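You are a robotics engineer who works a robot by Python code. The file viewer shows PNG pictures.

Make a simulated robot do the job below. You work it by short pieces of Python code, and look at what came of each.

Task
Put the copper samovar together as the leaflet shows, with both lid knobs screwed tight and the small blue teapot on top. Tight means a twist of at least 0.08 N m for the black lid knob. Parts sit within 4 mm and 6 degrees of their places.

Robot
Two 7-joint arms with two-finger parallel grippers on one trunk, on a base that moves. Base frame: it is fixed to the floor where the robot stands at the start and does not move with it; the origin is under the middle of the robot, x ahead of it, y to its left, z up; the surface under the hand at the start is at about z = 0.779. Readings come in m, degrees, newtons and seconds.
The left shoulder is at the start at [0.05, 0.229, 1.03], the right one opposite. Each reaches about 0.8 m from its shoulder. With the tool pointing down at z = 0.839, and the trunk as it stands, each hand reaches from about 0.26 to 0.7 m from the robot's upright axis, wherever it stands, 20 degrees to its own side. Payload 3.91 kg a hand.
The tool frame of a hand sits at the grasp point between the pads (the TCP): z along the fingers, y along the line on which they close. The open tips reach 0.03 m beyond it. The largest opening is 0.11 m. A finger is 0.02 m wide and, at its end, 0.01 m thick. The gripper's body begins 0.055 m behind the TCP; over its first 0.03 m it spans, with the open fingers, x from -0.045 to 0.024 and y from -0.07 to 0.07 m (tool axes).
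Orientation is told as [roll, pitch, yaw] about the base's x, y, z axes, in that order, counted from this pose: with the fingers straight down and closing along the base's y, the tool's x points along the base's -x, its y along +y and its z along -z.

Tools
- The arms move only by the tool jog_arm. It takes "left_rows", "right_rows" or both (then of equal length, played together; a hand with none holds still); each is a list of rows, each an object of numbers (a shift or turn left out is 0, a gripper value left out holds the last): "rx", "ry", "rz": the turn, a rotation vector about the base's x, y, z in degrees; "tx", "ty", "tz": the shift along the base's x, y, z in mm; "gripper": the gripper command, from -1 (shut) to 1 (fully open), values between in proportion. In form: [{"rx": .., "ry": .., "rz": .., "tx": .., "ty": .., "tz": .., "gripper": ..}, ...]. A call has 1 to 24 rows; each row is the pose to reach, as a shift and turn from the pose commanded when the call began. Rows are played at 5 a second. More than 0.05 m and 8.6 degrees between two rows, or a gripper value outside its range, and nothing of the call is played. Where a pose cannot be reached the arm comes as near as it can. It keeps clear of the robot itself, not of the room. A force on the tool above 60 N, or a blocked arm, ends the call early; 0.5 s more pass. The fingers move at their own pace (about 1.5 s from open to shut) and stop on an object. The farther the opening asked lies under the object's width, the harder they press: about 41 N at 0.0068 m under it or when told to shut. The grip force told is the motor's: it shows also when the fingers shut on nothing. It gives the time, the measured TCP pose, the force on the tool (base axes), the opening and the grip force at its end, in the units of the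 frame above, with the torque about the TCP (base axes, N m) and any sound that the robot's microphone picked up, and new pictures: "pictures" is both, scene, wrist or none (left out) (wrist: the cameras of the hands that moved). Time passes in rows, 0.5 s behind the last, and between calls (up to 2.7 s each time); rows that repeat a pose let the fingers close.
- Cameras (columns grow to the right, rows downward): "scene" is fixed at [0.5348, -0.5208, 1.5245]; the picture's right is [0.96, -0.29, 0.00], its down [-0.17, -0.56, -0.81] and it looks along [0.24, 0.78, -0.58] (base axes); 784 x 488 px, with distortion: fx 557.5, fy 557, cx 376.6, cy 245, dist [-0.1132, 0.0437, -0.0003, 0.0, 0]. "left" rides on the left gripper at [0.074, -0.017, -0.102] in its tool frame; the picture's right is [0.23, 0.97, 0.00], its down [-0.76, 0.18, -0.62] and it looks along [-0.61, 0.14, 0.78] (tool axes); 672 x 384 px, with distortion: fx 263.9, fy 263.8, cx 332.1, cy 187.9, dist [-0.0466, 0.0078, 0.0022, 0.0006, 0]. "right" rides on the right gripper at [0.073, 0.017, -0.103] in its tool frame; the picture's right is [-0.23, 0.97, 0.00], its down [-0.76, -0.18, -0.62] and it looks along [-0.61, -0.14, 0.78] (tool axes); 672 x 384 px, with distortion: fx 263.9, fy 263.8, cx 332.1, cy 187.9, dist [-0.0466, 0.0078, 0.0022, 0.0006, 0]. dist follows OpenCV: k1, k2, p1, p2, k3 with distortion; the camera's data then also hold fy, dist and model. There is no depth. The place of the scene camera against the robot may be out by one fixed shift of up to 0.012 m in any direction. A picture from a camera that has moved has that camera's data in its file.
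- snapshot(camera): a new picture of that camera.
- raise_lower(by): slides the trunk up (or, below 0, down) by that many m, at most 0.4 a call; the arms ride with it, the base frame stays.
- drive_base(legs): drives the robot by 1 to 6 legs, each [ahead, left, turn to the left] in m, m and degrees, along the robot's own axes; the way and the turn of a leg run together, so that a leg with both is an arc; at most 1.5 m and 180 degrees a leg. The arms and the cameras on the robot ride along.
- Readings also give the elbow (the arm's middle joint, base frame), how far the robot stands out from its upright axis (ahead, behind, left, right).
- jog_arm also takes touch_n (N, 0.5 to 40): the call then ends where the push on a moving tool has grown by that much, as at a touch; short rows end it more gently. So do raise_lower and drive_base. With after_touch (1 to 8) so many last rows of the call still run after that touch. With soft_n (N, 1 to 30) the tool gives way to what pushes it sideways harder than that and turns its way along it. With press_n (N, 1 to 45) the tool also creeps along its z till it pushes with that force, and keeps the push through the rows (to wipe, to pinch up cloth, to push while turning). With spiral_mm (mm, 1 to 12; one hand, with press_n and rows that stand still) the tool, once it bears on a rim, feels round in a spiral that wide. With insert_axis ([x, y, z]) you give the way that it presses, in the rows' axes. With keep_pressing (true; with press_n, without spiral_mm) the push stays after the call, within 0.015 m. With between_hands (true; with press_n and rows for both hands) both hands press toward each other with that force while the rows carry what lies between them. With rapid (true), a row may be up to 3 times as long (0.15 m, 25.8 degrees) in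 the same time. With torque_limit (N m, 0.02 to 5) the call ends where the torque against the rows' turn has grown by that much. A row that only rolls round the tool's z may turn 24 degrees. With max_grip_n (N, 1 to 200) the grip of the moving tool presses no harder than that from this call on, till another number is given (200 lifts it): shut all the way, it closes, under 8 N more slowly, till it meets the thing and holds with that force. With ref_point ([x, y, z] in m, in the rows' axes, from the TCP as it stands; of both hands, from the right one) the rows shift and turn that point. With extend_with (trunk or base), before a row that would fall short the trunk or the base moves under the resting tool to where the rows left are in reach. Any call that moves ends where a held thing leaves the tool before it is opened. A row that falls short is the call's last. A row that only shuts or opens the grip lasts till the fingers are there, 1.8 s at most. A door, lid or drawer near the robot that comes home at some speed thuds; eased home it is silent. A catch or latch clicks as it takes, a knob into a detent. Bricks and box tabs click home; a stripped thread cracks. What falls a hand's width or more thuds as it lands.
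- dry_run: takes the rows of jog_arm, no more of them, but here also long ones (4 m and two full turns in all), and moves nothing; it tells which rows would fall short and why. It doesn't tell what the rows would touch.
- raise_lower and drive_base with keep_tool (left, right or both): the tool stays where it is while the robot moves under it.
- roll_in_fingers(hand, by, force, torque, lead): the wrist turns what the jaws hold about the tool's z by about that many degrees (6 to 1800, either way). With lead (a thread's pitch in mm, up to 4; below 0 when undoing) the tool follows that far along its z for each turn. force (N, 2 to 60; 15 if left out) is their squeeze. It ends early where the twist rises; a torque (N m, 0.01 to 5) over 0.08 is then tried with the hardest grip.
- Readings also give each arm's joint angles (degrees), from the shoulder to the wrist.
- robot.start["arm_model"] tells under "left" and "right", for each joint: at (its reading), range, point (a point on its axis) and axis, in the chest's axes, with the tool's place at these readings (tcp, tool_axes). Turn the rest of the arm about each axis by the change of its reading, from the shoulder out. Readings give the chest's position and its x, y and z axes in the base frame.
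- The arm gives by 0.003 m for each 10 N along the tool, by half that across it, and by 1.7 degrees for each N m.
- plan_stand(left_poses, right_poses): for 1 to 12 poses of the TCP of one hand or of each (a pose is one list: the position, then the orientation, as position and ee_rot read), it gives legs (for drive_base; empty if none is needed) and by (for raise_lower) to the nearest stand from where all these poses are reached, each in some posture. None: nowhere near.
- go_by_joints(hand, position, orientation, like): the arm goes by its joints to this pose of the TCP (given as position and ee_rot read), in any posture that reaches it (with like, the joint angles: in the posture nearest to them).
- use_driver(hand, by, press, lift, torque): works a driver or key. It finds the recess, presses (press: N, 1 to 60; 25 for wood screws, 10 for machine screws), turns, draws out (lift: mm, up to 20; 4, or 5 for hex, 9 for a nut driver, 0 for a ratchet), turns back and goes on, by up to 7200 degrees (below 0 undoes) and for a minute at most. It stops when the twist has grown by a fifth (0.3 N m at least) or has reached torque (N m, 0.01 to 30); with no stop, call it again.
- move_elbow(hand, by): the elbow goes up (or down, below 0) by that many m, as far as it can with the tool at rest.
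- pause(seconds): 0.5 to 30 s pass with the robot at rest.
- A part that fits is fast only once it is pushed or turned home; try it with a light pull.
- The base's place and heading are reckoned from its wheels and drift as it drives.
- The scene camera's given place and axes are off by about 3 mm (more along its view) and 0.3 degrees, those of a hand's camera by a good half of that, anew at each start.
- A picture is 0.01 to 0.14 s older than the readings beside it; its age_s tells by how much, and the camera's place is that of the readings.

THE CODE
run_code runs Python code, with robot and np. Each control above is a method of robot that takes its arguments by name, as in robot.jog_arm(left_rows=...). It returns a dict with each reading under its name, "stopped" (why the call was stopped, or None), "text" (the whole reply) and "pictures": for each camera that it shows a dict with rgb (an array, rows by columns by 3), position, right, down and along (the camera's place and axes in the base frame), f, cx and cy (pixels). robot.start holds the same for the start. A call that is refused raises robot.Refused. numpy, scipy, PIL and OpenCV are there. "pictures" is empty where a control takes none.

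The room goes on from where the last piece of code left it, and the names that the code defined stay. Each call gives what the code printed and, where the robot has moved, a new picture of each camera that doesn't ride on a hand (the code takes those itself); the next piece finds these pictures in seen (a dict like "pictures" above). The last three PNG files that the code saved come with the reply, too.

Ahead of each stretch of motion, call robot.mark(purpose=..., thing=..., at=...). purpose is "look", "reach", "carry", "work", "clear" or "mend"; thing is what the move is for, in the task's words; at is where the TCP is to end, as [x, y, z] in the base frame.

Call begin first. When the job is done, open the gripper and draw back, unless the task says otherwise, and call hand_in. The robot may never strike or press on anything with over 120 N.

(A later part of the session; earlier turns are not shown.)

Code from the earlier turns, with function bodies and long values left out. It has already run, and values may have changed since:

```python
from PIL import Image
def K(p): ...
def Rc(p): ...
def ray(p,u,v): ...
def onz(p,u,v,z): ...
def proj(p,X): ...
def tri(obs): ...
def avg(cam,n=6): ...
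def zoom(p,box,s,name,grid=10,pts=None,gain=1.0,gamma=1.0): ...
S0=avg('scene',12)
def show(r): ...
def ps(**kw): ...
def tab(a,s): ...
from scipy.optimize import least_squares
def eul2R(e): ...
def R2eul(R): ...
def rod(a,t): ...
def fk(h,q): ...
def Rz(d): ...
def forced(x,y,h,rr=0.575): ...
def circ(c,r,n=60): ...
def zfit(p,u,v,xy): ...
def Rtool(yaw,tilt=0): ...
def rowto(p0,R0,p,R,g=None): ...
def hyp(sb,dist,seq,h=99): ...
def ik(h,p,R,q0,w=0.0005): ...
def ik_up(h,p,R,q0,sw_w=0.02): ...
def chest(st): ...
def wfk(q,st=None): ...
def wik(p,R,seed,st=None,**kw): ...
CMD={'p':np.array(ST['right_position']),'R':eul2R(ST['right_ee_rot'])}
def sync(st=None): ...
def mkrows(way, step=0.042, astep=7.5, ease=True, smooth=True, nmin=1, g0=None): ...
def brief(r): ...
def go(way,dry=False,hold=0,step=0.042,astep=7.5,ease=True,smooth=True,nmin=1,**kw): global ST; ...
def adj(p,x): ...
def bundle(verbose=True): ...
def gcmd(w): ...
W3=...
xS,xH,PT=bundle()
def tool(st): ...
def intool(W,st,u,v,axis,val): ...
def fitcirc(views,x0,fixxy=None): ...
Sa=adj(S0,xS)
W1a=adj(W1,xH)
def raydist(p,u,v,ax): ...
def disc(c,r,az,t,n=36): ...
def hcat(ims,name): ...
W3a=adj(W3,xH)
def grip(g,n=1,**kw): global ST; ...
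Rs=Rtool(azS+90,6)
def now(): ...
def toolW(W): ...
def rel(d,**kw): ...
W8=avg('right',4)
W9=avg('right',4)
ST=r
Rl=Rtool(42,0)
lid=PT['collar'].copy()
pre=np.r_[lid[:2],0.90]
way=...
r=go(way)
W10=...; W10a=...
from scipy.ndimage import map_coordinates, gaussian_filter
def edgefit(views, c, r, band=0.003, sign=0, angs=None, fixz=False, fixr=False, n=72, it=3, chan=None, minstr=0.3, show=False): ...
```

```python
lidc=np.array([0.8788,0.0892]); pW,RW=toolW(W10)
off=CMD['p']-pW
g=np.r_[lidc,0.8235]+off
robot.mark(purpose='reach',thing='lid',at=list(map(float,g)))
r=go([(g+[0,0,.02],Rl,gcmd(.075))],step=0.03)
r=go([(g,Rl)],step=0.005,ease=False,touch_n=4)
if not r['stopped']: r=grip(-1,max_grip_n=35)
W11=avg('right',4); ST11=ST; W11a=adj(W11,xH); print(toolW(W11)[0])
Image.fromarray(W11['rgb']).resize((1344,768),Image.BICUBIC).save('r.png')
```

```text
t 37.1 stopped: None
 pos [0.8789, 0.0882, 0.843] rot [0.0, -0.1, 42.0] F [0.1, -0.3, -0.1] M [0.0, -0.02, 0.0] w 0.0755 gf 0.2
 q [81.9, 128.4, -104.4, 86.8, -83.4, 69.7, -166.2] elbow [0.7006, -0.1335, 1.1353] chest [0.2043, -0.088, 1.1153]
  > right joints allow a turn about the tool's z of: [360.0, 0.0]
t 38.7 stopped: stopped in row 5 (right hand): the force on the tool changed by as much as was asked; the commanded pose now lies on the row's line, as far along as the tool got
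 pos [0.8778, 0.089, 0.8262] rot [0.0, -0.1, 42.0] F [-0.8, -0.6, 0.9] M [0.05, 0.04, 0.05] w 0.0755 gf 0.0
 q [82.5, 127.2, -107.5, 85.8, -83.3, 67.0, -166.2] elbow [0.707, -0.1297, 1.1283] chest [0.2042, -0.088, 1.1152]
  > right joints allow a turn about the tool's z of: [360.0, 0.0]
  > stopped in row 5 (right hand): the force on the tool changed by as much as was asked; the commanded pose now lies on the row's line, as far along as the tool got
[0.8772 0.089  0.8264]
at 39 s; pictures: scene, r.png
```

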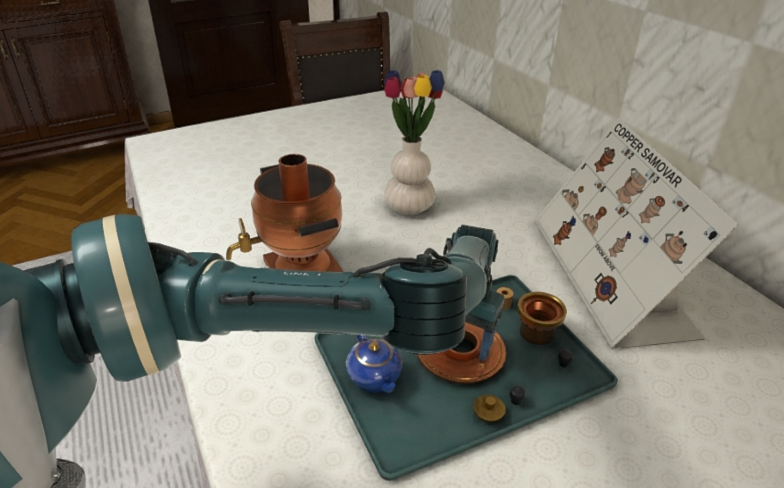

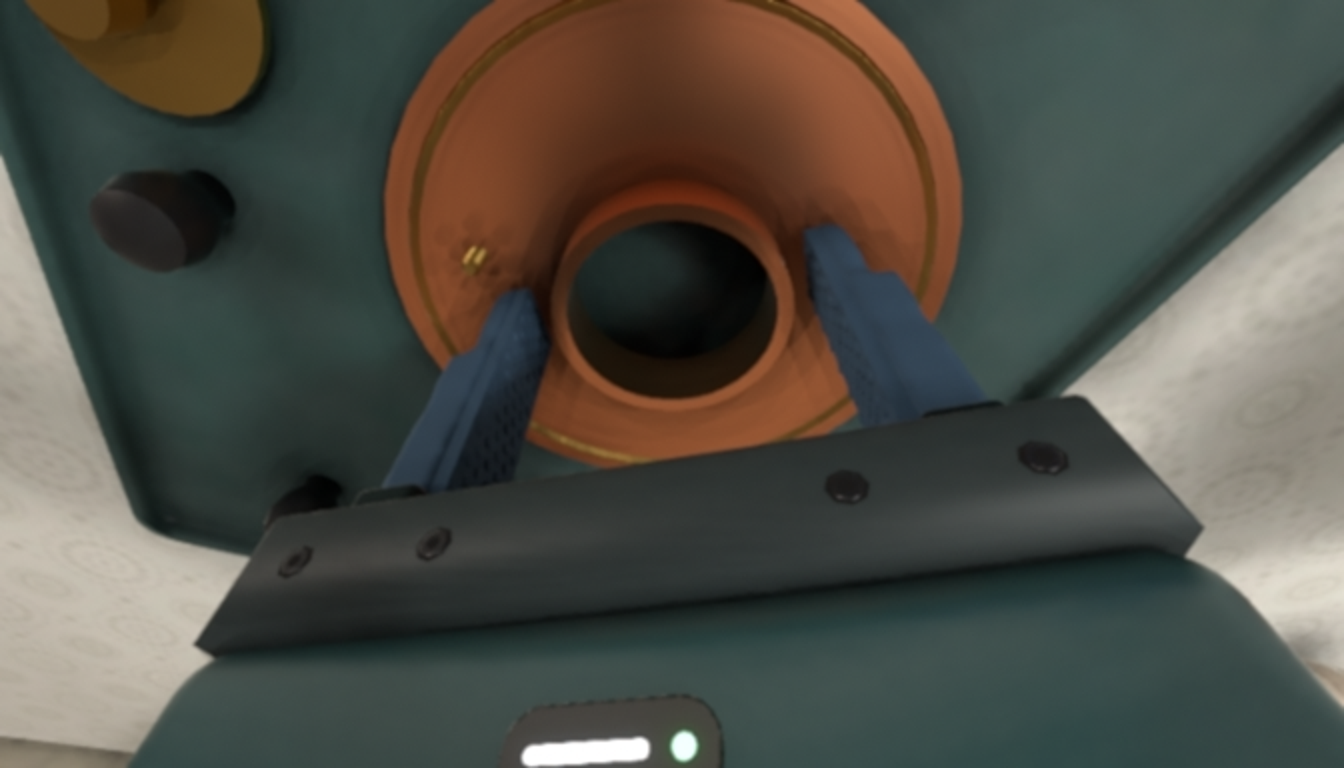

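```python
r=robot.jog_arm(right_rows=[dict(tz=1.5,tx=0.7,ty=0.5),dict(tz=1.5,tx=0.7,ty=0.5,gripper=-1)],max_grip_n=35); ST=r; brief(r); sync()
W12=avg('right',3); ST12=ST; print(toolW(W12)[0])
```

```text
t 39.7 stopped: None
 pos [0.8798, 0.09, 0.8263] rot [0.1, 0.0, 42.1] F [-0.4, 0.4, -0.3] M [0.0, -0.16, 0.02] w 0.0623 gf 32.7
 q [82.4, 127.0, -107.2, 85.4, -83.1, 67.3, -166.5] elbow [0.7062, -0.1289, 1.1339] chest [0.2044, -0.088, 1.1153]
  > right joints allow a turn about the tool's z of: [360.0, 0.0]
[0.8787 0.0898 0.8273]
at 40 s; pictures: scene
```

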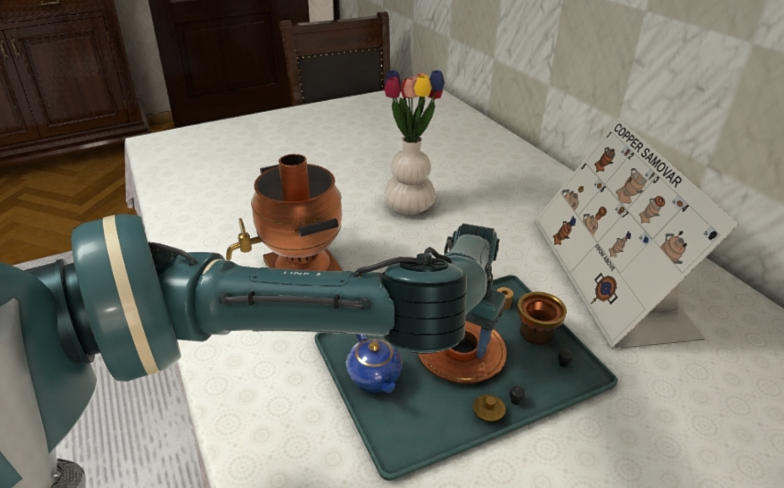

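```python
ax=np.array([0.6578,0.4066]); Rl2=Rtool(33.9,0)
hov=np.r_[ax,1.10]
p=CMD['p']
way=[(p+[0,0,.05],Rl),([.85,.14,.98],Rl),([.77,.26,1.10],Rtool(38,0)),([.68,.38,1.115],Rl2),(hov,Rl2)]
robot.mark(purpose='carry',thing='lid',at=list(map(float,hov)))
r=go(way,step=0.035)
if r:
    W13=avg('right',4); ST13=ST; S13=avg('scene',4); W13a=adj(W13,xH); print(toolW(W13)[0])
    Image.fromarray(W13['rgb']).resize((1344,768),Image.BICUBIC).save('r.png')
```

```text
t 43.7 stopped: None
 pos [0.6574, 0.4068, 1.0999] rot [-0.4, -0.1, 33.8] F [0.6, -0.8, -2.3] M [0.01, 0.01, -0.01] w 0.0623 gf 32.6
 q [-16.0, 124.0, 10.8, 77.2, -56.9, 90.4, -119.3] elbow [0.6617, 0.1107, 1.2793] chest [0.2052, -0.0866, 1.1166]
  > right joints allow a turn about the tool's z of: [310.0, -50.0]
[0.6571 0.4054 1.1023]
at 44 s; pictures: scene, r.png
```

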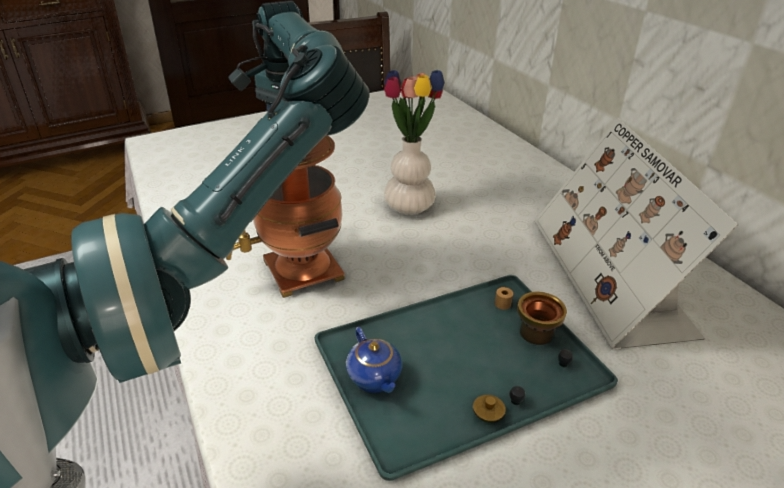

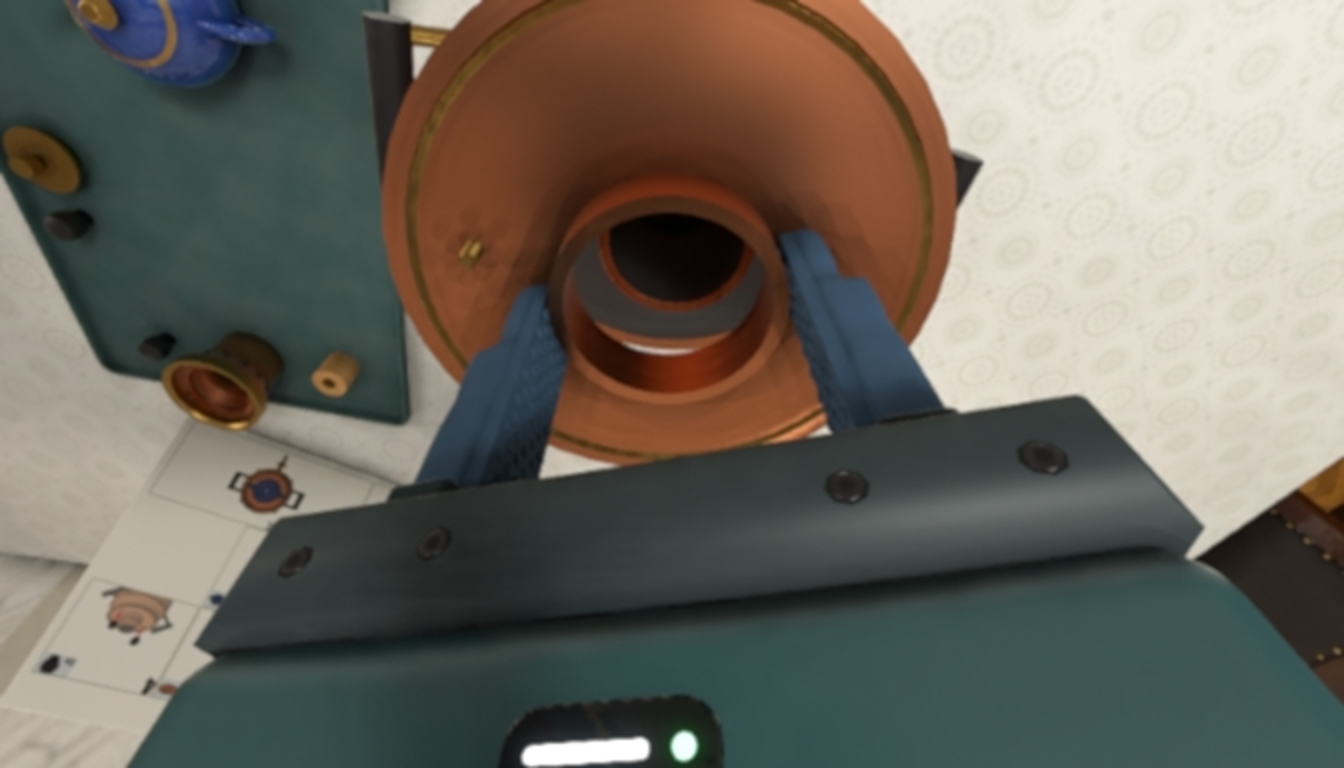

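```python
hcat([zoom(W12,(265,80,405,215),5,None,10,gamma=.7),zoom(W13,(265,80,405,215),5,None,10,gamma=.7)],'a.png')
zoom(W13,(280,90,395,200),10,'b.png',10,gamma=.6)
W12a=adj(W12,xH)
angs=[a for a in range(0,360,4)]
for Wa,W in ((W12a,W12),(W13a,W13)):
    p,R=toolW(W); yaw=R2eul(R)[2]
    an=[yaw+a for a in list(range(105,150,3))+list(range(210,270,3))]
    print(p,edgefit([(Wa,an)],(p[0],p[1],p[2]-.0335),.0801,band=.004,chan=(-1,0.3,0.7),fixz=True))
```

```text
[0.8787 0.0898 0.8273] (array([0.8803, 0.0899, 0.7938, 0.0804]), 0.01, [29])
[0.6571 0.4054 1.1023] (array([0.6592, 0.4048, 1.0688, 0.0803]), 0.01, [30])
at 44 s; pictures: a.png, b.png
```

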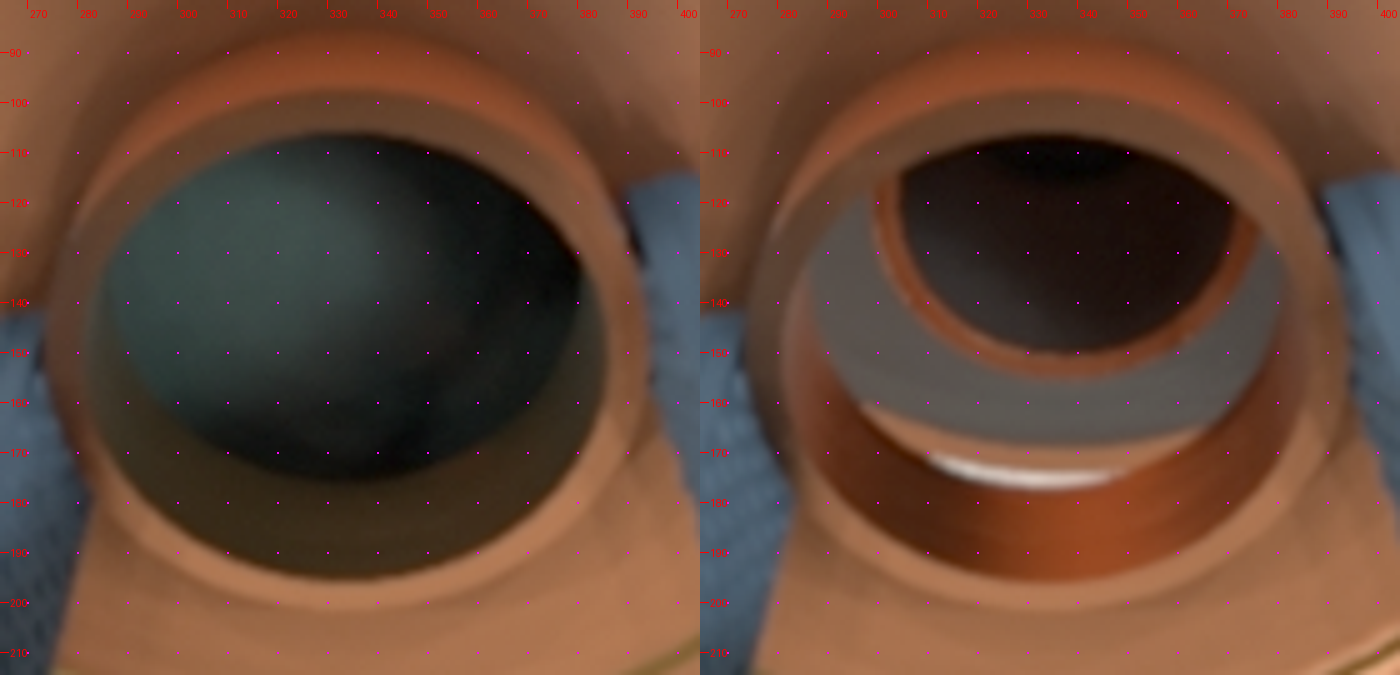

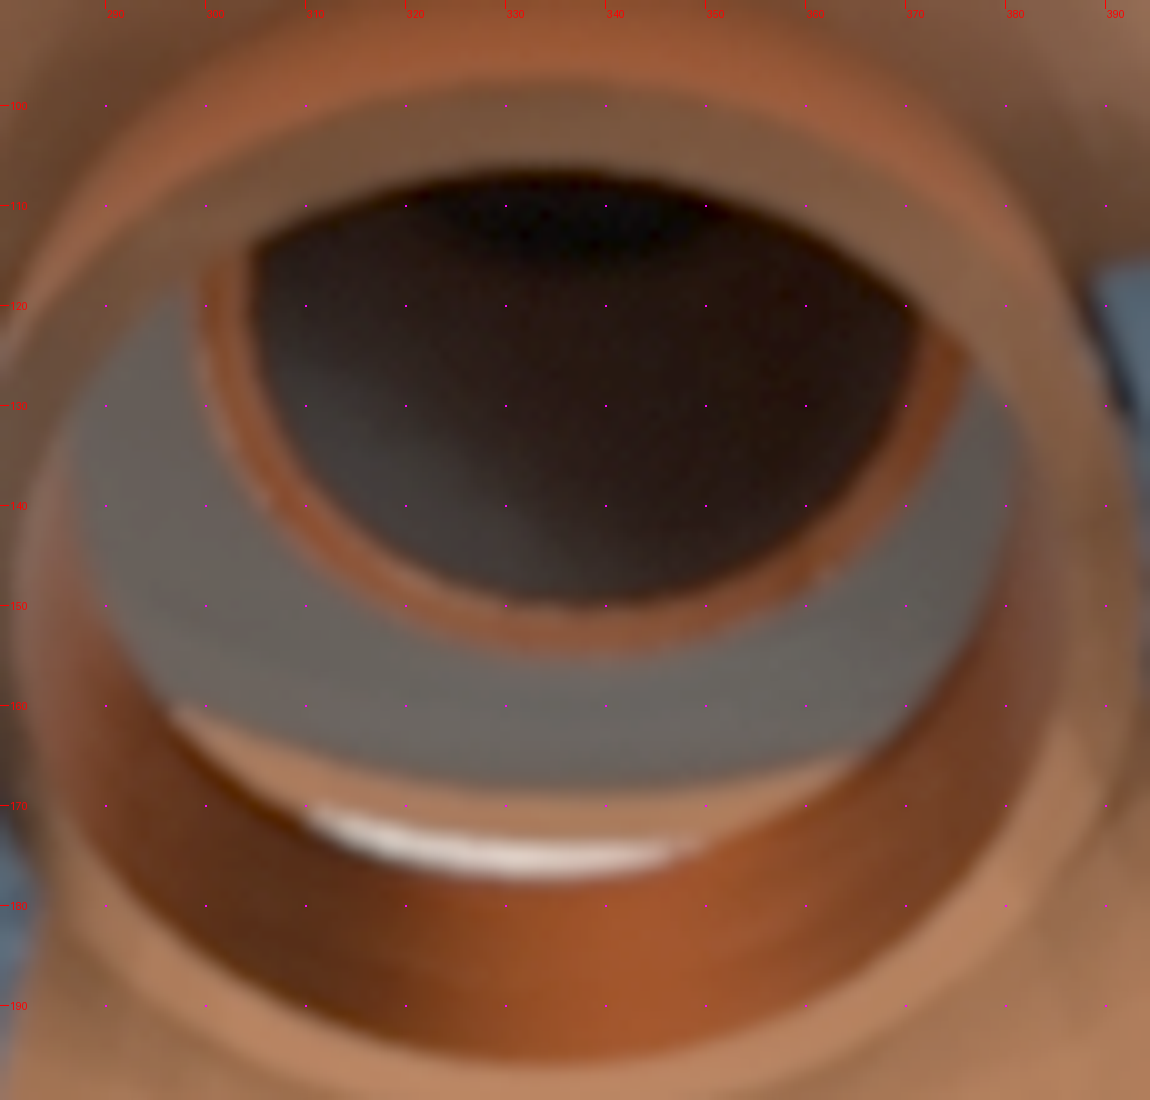

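```python
yaw=33.9
print('chim inner',edgefit([(W13a,[yaw+a for a in range(-100,75,4)]),(Sa,None),(W1a,None)],(.6578,.4066,1.04),.022,band=.002,chan=(1,0,0)))
print('chim inner W13 only',edgefit([(W13a,[yaw+a for a in range(-100,72,4)])],(.6578,.4066,1.04),.022,band=.003,chan=(1,0,0),fixz=True))
print('chim outer W13 only',edgefit([(W13a,[yaw+a for a in range(-100,66,4)])],(.6578,.4066,1.04),.0255,band=.002,chan=(-1,.3,.7),fixz=True))
p,R=toolW(W13)
for dz in (.0155,.017,.0185):
  print('collar inner',edgefit([(W13a,[yaw+a for a in list(range(-60,50,4))+list(range(115,215,4))])],(p[0]+.001,p[1],p[2]-dz),.027,band=.002,chan=(1,1,1),fixz=True))
print('collar inner 12',edgefit([(W12a,[42+a for a in list(range(-60,50,4))+list(range(115,215,4))]),(W10a,None),(W1a,None),(Sa,None)],(.879,.0895,.81),.027,band=.002,chan=(1,1,1)))
```

```text
chim inner (array([0.6585, 0.4078, 1.0399, 0.0224]), 0.28, [44, 62, 66])
chim inner W13 only (array([0.6581, 0.4077, 1.04  , 0.0226]), 0.02, [43])
chim outer W13 only (array([0.6585, 0.4077, 1.04  , 0.0263]), 0.08, [42])
collar inner (array([0.6576, 0.4047, 1.0868, 0.0273]), 0.01, [50])
collar inner (array([0.6585, 0.405 , 1.0853, 0.0277]), 0.01, [50])
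collar inner (array([0.6594, 0.4053, 1.0838, 0.028 ]), 0.03, [50])
collar inner 12 (array([0.88  , 0.0904, 0.8095, 0.0276]), 0.36, [47, 72, 41, 50])
at 44 s; pictures: none, as the robot has not moved
```

```python
robot.mark(purpose='carry',thing='lid',at=[0.6574,0.4093,1.025])
r=rel([[-.4,2.7,-12],[-.4,2.7,-82]],step=0.005,ease=False,smooth=False,touch_n=4)
W14=avg('right',4); ST14=ST; W14a=adj(W14,xH); print(toolW(W14)[0])
Image.fromarray(W14['rgb']).resize((1344,768),Image.BICUBIC).save('r.png')
```

```text
t 47.6 stopped: stopped in row 17 (right hand): the force on the tool changed by as much as was asked; the commanded pose now lies on the row's line, as far along as the tool got
 pos [0.6564, 0.4084, 1.0294] rot [0.0, -0.1, 33.8] F [0.2, 0.4, -2.1] M [0.09, 0.02, -0.03] w 0.0623 gf 32.3
 q [-19.2, 119.4, 8.3, 83.3, -60.8, 81.3, -116.3] elbow [0.6769, 0.1115, 1.2539] chest [0.205, -0.0867, 1.1165]
  > right joints allow a turn about the tool's z of: [310.0, -60.0]
  > stopped in row 17 (right hand): the force on the tool changed by as much as was asked; the commanded pose now lies on the row's line, as far along as the tool got
[0.6567 0.4095 1.0303]
at 48 s; pictures: scene, r.png
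```

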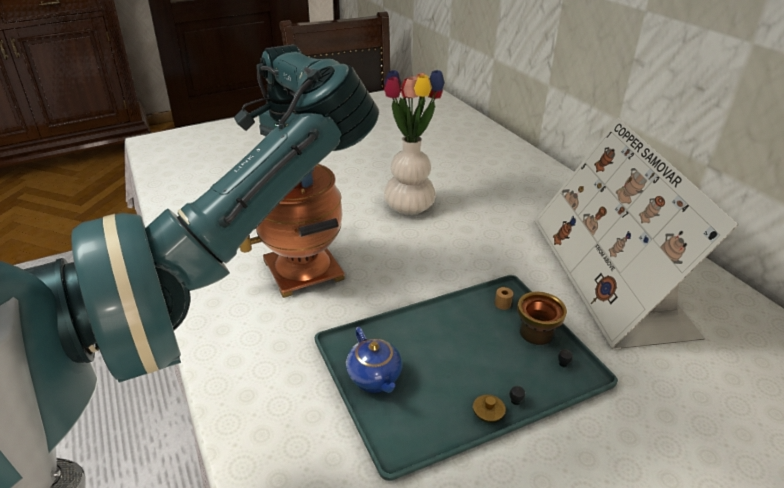

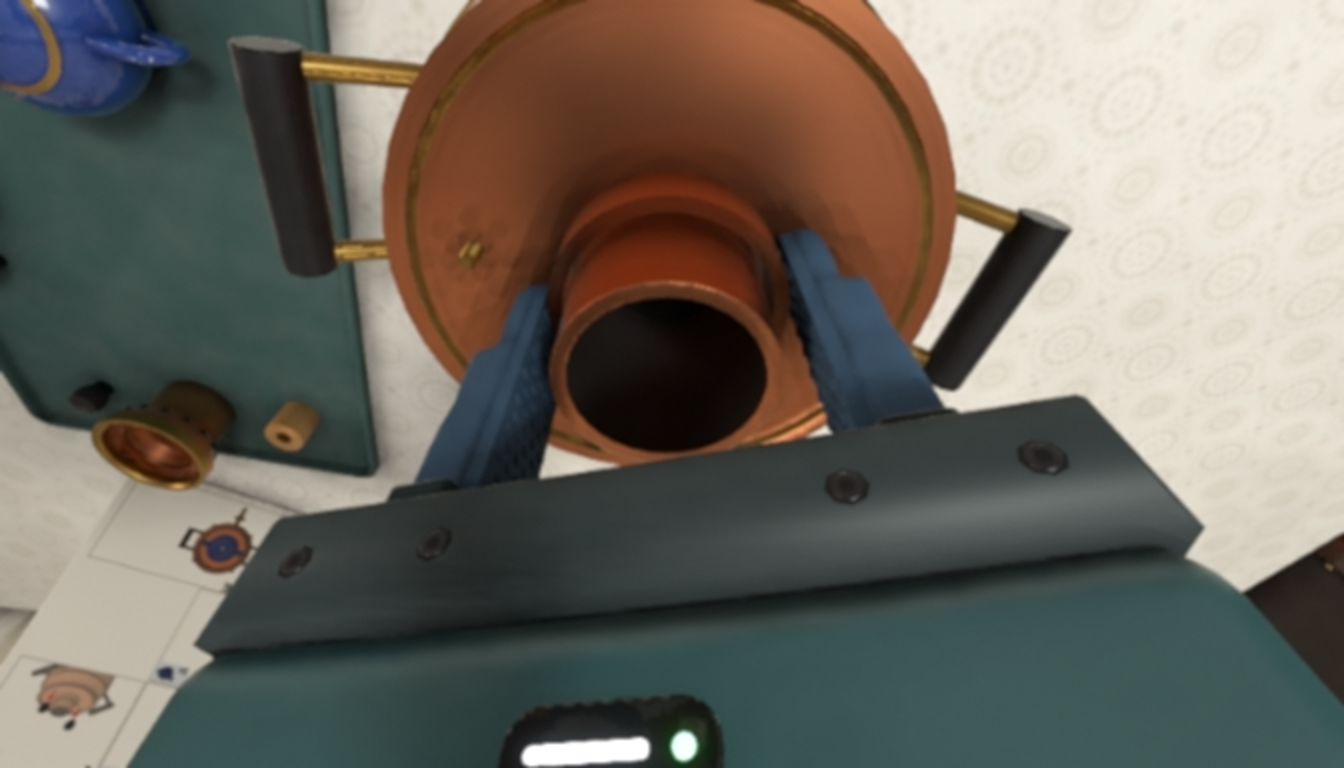

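```python
# handle bars seen in W14 and scene
hb=[tri([(W14a,132.5,21.5),(Sa,299.3,231)]),tri([(W14a,155.3,131),(Sa,336.8,222)])]
print(hb)
zh=np.mean([h[0][2] for h in hb])
A=onz(W14a,132.5,22,zh);B=onz(W14a,155.5,131,zh);C=onz(W14a,521.5,110,zh);D=onz(W14a,471.5,188,zh)
azf=lambda v: np.degrees(np.arctan2(v[1],v[0]))
print(A,B,C,D,azf(B-A),azf(D-C),azf((C+D)-(A+B))-90,(A+B+C+D)/4)
p,R=toolW(W14); st=onz(W14a,235,126,p[2]-.0275); print('stud',st,azf(p+R@np.array([-.001,.001,0])-st),azf(np.r_[.6583,.4085,0]-st))
robot.mark(purpose='work',thing='lid',at=[0.6564,0.4084,1.027])
r=rel([[0,0,-5]],step=0.0015,ease=False,hold=2)
W15=avg('right',3); print(toolW(W15)[0])
```

```text
[(array([0.6423, 0.282 , 0.9632]), [array([ 0.1, -2. ]), array([ 0.5, -0.3])]), (array([0.7119, 0.2924, 0.9622]), [array([ 0.1, -1.1]), array([ 0.3, -0.3])])]
[0.6437 0.2816 0.9627] [0.7125 0.2927 0.9627] [0.6064 0.5262 0.9627] [0.6746 0.5386 0.9627] 9.164959912598437 10.340261971362665 8.720946853905943 [0.6593 0.4098 0.9627]
stud [0.665  0.3552 1.0028] 98.14056090966854 97.14121232493893
t 48.9 stopped: None
 pos [0.6561, 0.4095, 1.0293] rot [0.1, -0.1, 33.8] F [0.5, -1.3, 9.5] M [-0.08, 0.09, -0.02] w 0.0623 gf 33.0
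 q [-19.6, 119.4, 8.5, 82.9, -60.7, 81.2, -116.5] elbow [0.6739, 0.1135, 1.2544] chest [0.2057, -0.0876, 1.1153]
  > right_mean force: [0.29, -0.93, 8.72]
  > right joints allow a turn about the tool's z of: [310.0, -60.0]
[0.6544 0.4096 1.0291]
at 49 s; pictures: scene
```

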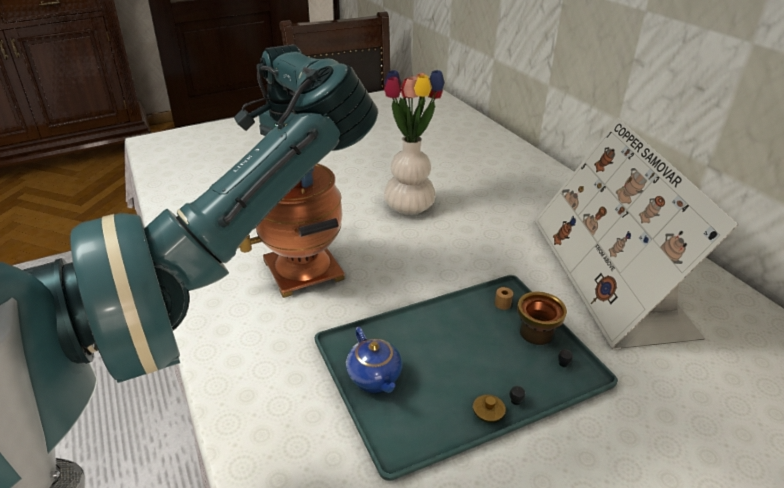

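```python
robot.mark(purpose='clear',thing='lid',at=[0.657,0.405,1.095])
r=robot.jog_arm(right_rows=[dict(tz=3.5),dict(tz=3.5,gripper=gcmd(0.074))]); ST=r; sync()
p=CMD['p']
r=go([(p+[0,0,.045],Rl2),(p+[0.004,-.006,.068],Rl2,gcmd(.06))],step=0.025)
W16=avg('right',4); ST16=ST; W16a=adj(W16,xH); print(toolW(W16)[0])
zoom(W16,(200,0,480,230),5,'a.png',10)
```

```text
t 50.9 stopped: None
 pos [0.6598, 0.4044, 1.0953] rot [-0.2, 0.2, 33.8] F [-0.8, 0.3, -0.7] M [0.02, 0.01, 0.04] w 0.0605 gf 0.0
 q [-15.4, 123.0, 10.3, 77.9, -57.4, 90.0, -119.1] elbow [0.6692, 0.105, 1.2771] chest [0.2051, -0.0873, 1.1161]
  > right joints allow a turn about the tool's z of: [310.0, -50.0]
[0.6585 0.403  1.0961]
at 51 s; pictures: scene, a.png
```

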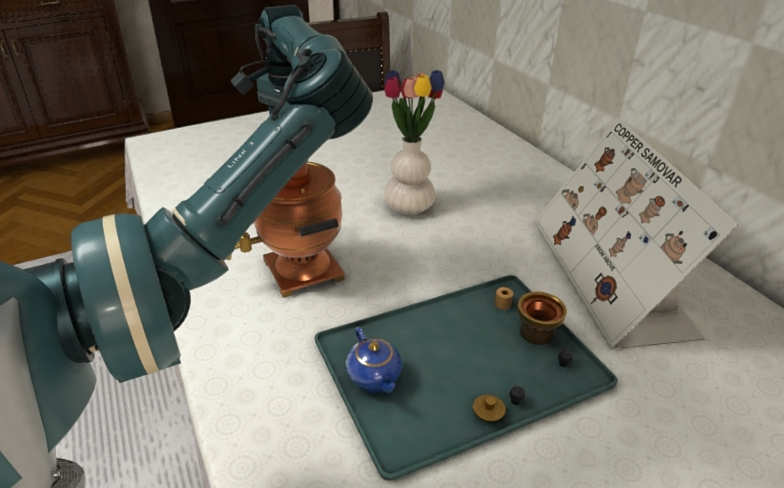

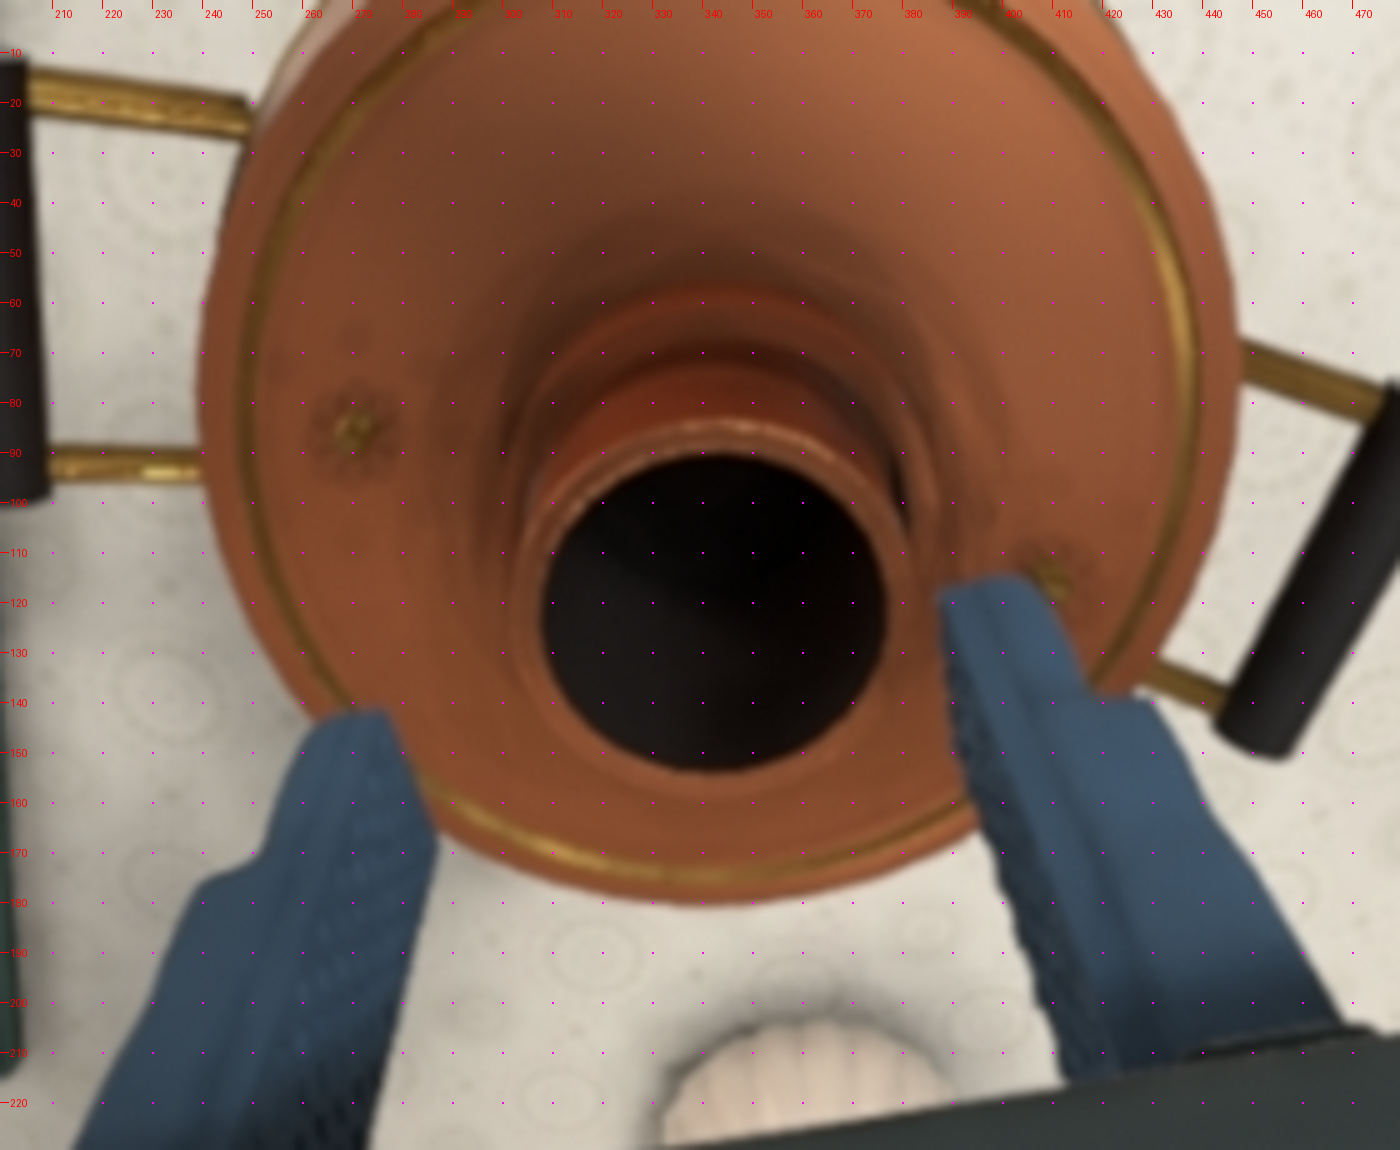

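```python
print('chim',edgefit([(W16a,None)],(.6583,.4077,1.04),.0225,band=.003,chan=(1,0,0),fixz=True))
print('lidrim',edgefit([(W16a,[33.9+a for a in list(range(-40,25,3))+list(range(75,130,3))+list(range(245,290,3))])],(.6583,.4077,.9965),.080,band=.003,chan=(-1,.3,.7),fixz=True))
s1=onz(W16a,270,85.5,1.003); s2=onz(W16a,409.5,115.5,1.003); print(s1,s2,(s1+s2)/2,azf(s2-s1),np.linalg.norm(s2-s1)/2)
zoom(W11,(30,70,135,150),10,'a.png',10,gamma=.5)
hcat([zoom(S0,(465,378,535,428),12,None,10,gamma=.6),zoom(W10,(170,175,215,220),12,None,10,gamma=.5)],'b.png')
hcat([zoom(W13,(0,55,60,130),10,None,10,gamma=.6),zoom(W3,(122,85,170,135),12,None,10,gamma=.45)],'c.png')
```

```text
chim (array([0.6576, 0.4077, 1.04  , 0.0223]), 0.02, [72])
lidrim (array([0.6556, 0.4081, 0.9965, 0.0794]), 0.02, [54])
[0.6632 0.3539 1.003 ] [0.6471 0.4611 1.003 ] [0.6551 0.4075 1.003 ] 98.53775154365728 0.05421435736996555
at 51 s; pictures: a.png, b.png, c.png
```

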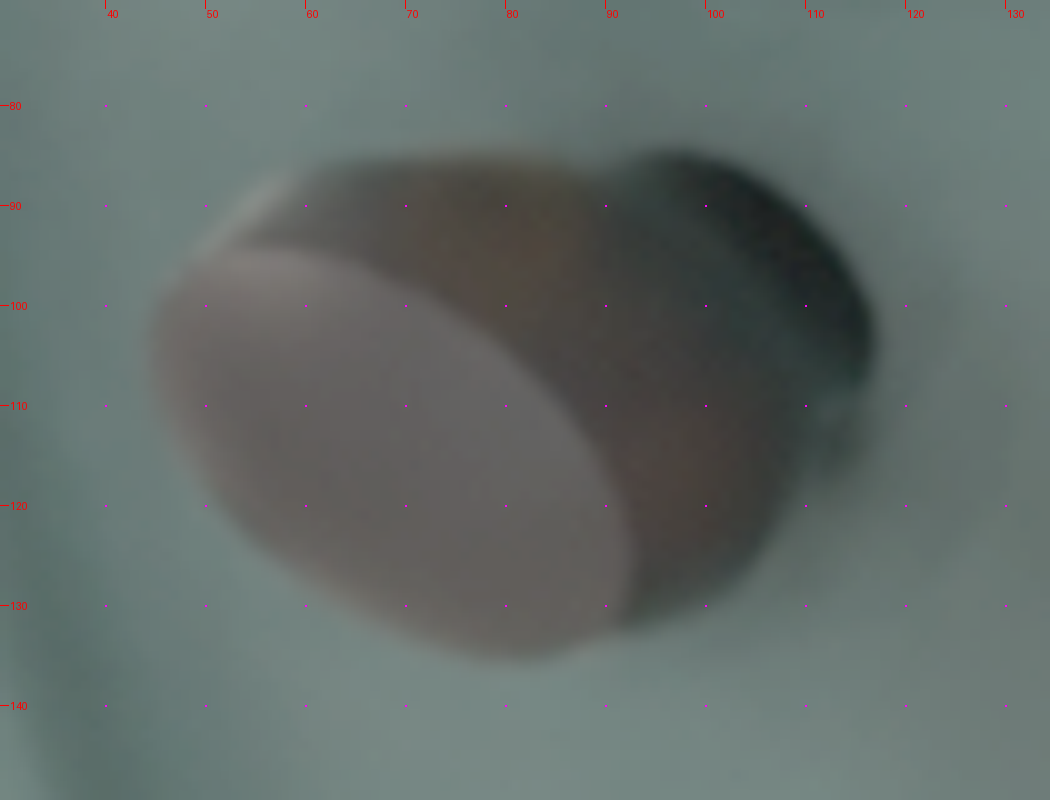

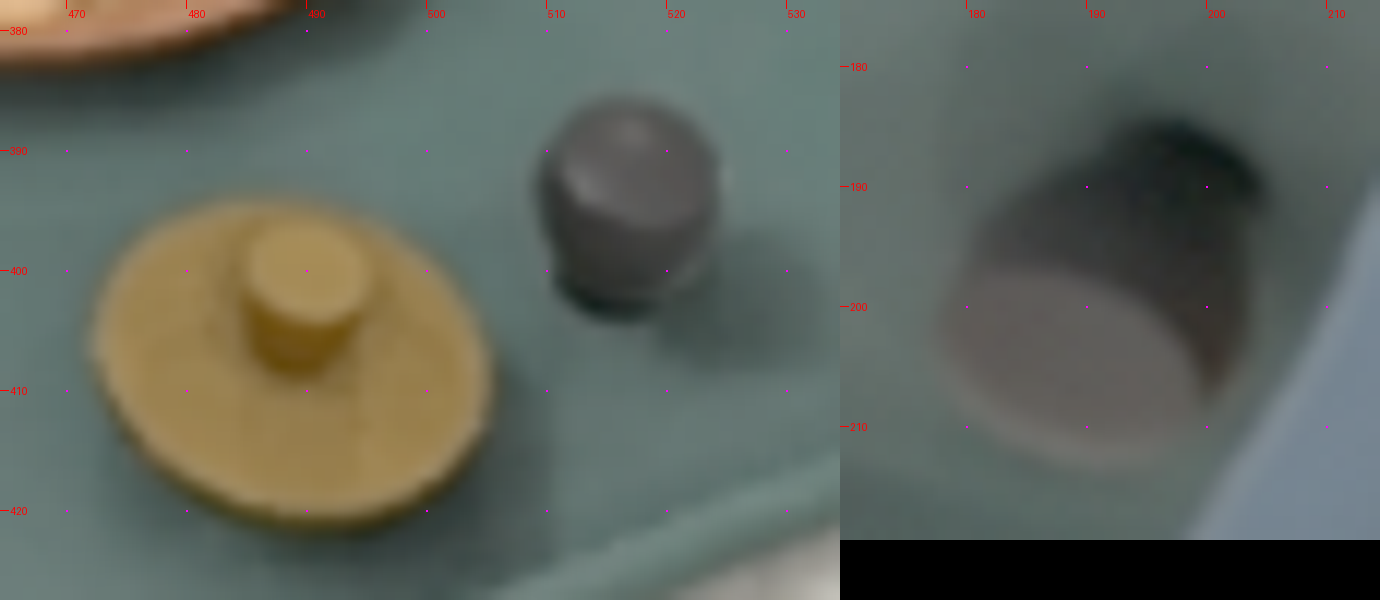

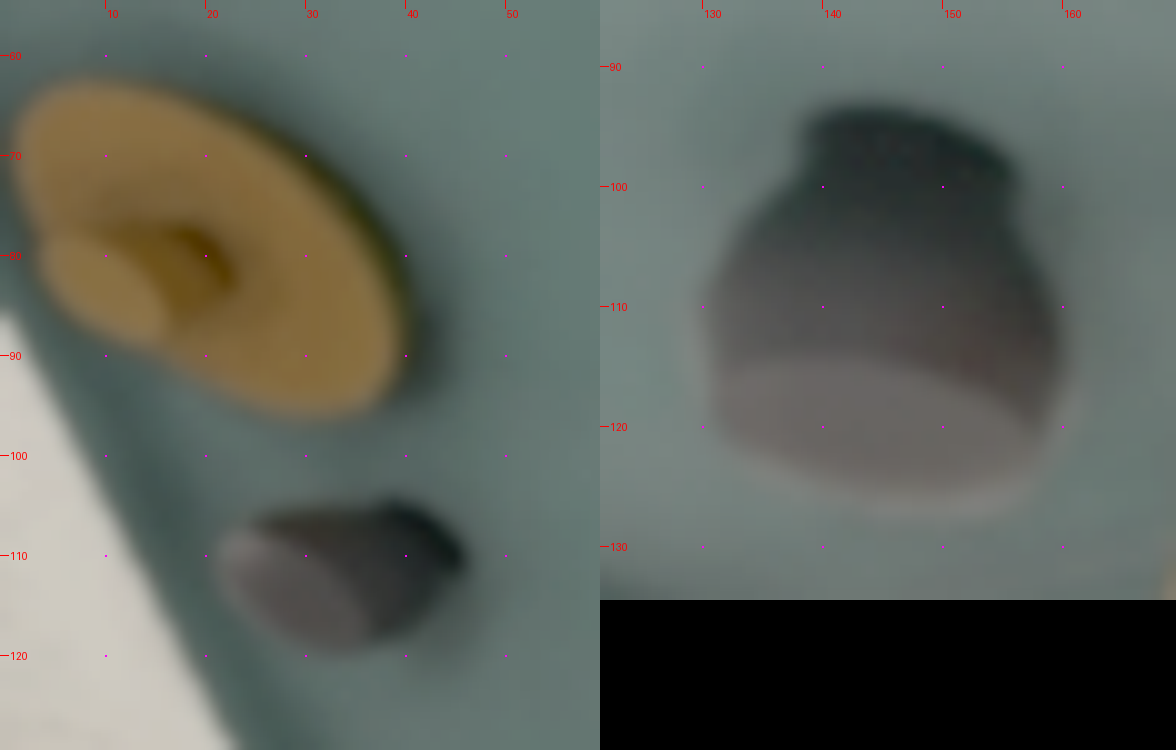

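```python
kA=fitcirc([(W11a,[(44.5,103),(57,94.2),(72,99.5),(85,109),(93,125),(81,135.6),(66,131),(52,121)]),(Sa,[(511,391),(517,385.3),(524,391),(519,396.5),(513.5,395)]),(W13a,[(21,111),(26,108),(33,112),(36.5,117.5),(32,119.6),(25,116.5)])],[.92,-.04,.808,.011]); print('A top',kA)
kB=fitcirc([(W10a,[(177.5,202),(186,197),(195,200),(199.7,208),(192,213.3),(182,210)]),(W3a,[(131,118),(142,114.3),(152,116.5),(158,122),(149,127.3),(137,124.3)]),(Sa,[(560,353),(565,349),(571.5,354.5),(567,358.5)])],[1.04,.008,.808,.011]); print('B top',kB)
cp=fitcirc([(W13a,[(4,80),(8,78),(14,82),(16,87),(13,89),(7,86)]),(Sa,[(485,400),(490,395.8),(495.2,400),(490.5,404.5)])],[.87,-.048,.81,.009]);print('cap knob',cp)
cd=fitcirc([(W13a,[(1,69),(9,62.5),(25,68),(36,78),(40,88),(31,96.5),(20,93)]),(Sa,[(472,406),(486,393.8),(499,398),(505.5,409),(491,420.5),(477,416.5)])],[.87,-.048,.795,.028]);print('cap disc',cd)
prof=[(.008,-.025),(.008,-.022),(.0125,-.010),(.0125,-.006),(.011,0)]
def knobpts(c,prof=prof): return np.vstack([circ((c[0],c[1],c[2]+dz),r,30) for r,dz in prof])
hcat([zoom(W11a,(35,75,130,145),8,None,10,gamma=.5,pts=proj(W11a,knobpts(kA[0]))),zoom(W3a,(122,85,170,135),12,None,10,gamma=.45,pts=proj(W3a,knobpts(kB[0])))],'a.png')
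```

```text
A top (array([ 0.9211, -0.0401,  0.8083,  0.0111]), array([-1.7, -1.4, -0.9,  0.5,  1.5,  1.4,  0.3, -0.3,  0.9, -0.6, -1.9,  1.3,  2.1,  1. , -0.8, -1.4, -0.3, -0.5,  0.8]))
B top (array([1.0406, 0.0075, 0.8086, 0.011 ]), array([-1.4, -1.1,  0.4,  1.4,  1.7,  0.7, -0.2, -0.4, -0.2, -0.6,  0.8,  0.1,  0.3, -2.1, -2. ,  2.7]))
cap knob (array([ 0.868 , -0.0475,  0.8137,  0.0084]), array([-1. , -0.6, -0.3,  0. ,  1.1,  0.9,  0.8, -0.4, -1.6,  0.9]))
cap disc (array([ 0.8679, -0.0471,  0.7959,  0.0266]), array([-0.2, -1.4, -0.9,  0.3,  0.1,  1.1,  1.3,  0.6, -0.3, -1.1, -1. , -0.4,  2. ]))
at 51 s; pictures: a.png
```

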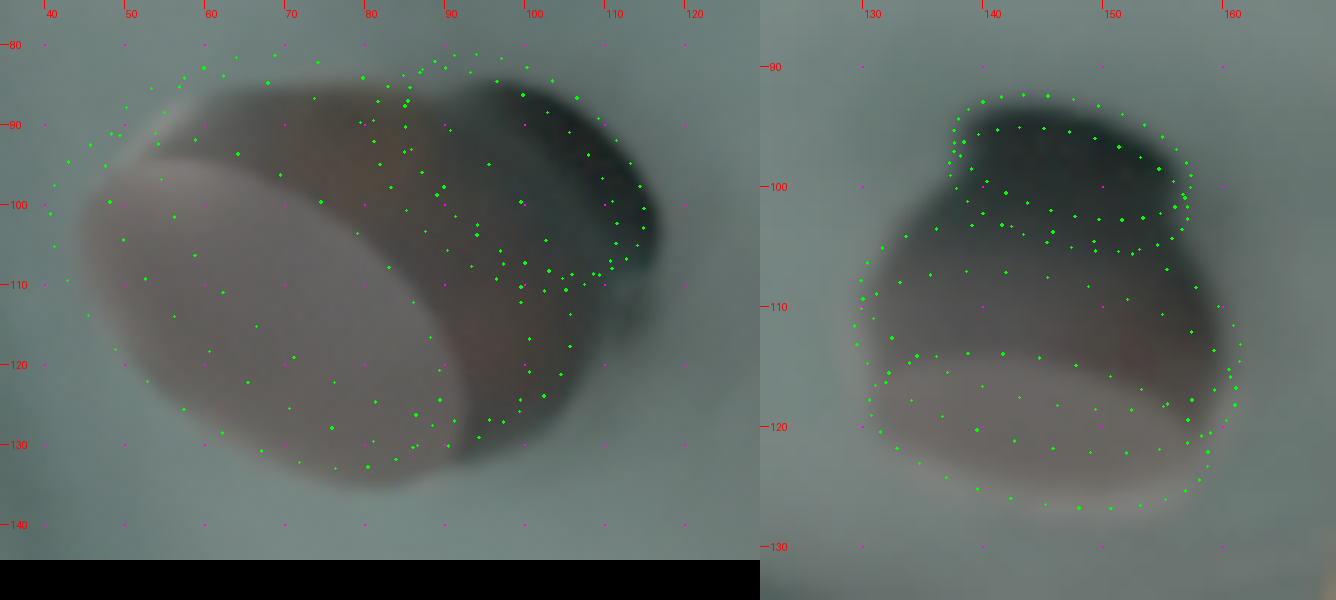

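```python
Ra=Rtool(42,0); kAc=np.array([0.9215,-0.0395,0.8083])
pre=kAc+[0,0,0.018+0.035]
way=[([.70,.33,1.09],Rl2),([.88,.02,.93],Ra,gcmd(.04)),(pre+[0,0,.02],Ra),(pre,Ra)]
robot.mark(purpose='reach',thing='black lid knob',at=list(map(float,pre)))
r=go(way)
if r:
    W17=avg('right',4); ST17=ST; S17=avg('scene',6); W17a=adj(W17,xH); print(toolW(W17)[0])
    zoom(W17a,(260,40,420,180),7,'a.png',10,gamma=.6,pts=proj(W17a,knobpts(kAc)))
    zoom(S17,(240,135,350,240),10,'b.png',10)
```

```text
15 rows; dry: right hand would fall short: row 12, 13, 14, 15 (row 12: joint 7 at its end (1 is at the shoulder); short by 0.005 m and 1.0 degrees; another posture of the arm reaches the last pose; with extend_with the robot looks for a place from which the rows are in reach)
at 51 s; pictures: scene
```

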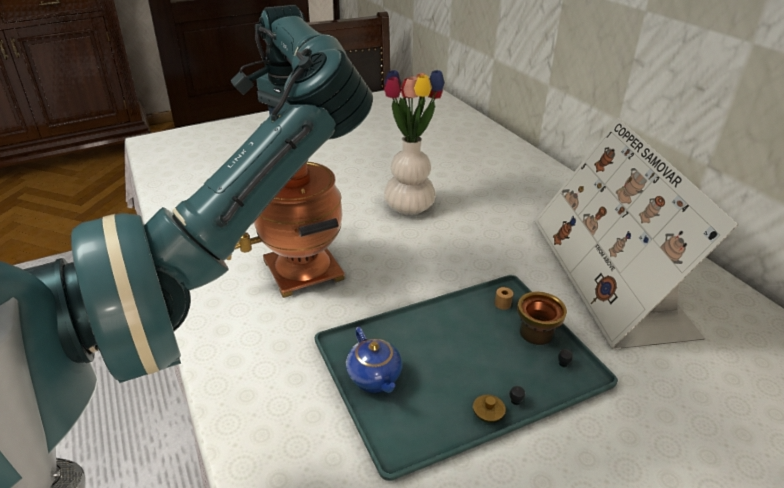

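```python
Ra=Rtool(-5,0)
way=[([.70,.33,1.09],Rtool(28,0)),([.89,.01,.92],Ra,gcmd(.04)),(pre+[0,0,.02],Ra),(pre,Ra)]
robot.mark(purpose='reach',thing='black lid knob',at=list(map(float,pre)))
r=go(way)
if r:
    W17=avg('right',4); ST17=ST; S17=avg('scene',6); W17a=adj(W17,xH); print(toolW(W17)[0])
    zoom(W17a,(260,40,420,180),7,'a.png',10,gamma=.6,pts=proj(W17a,knobpts(kAc)))
    zoom(S17,(240,135,350,240),10,'b.png',10)
```

```text
t 54.4 stopped: None
 pos [0.9236, -0.0425, 0.8615] rot [-0.2, -0.2, -5.2] F [-0.1, 0.3, 0.0] M [-0.01, -0.02, -0.02] w 0.0402 gf 0.0
 q [70.4, 136.7, -109.0, 76.3, -66.4, 63.1, -144.1] elbow [0.6794, -0.1633, 1.1789] chest [0.2051, -0.0874, 1.1157]
  > right joints allow a turn about the tool's z of: [360.0, -30.0]
[ 0.9212 -0.043   0.8622]
at 54 s; pictures: scene, a.png, b.png
```

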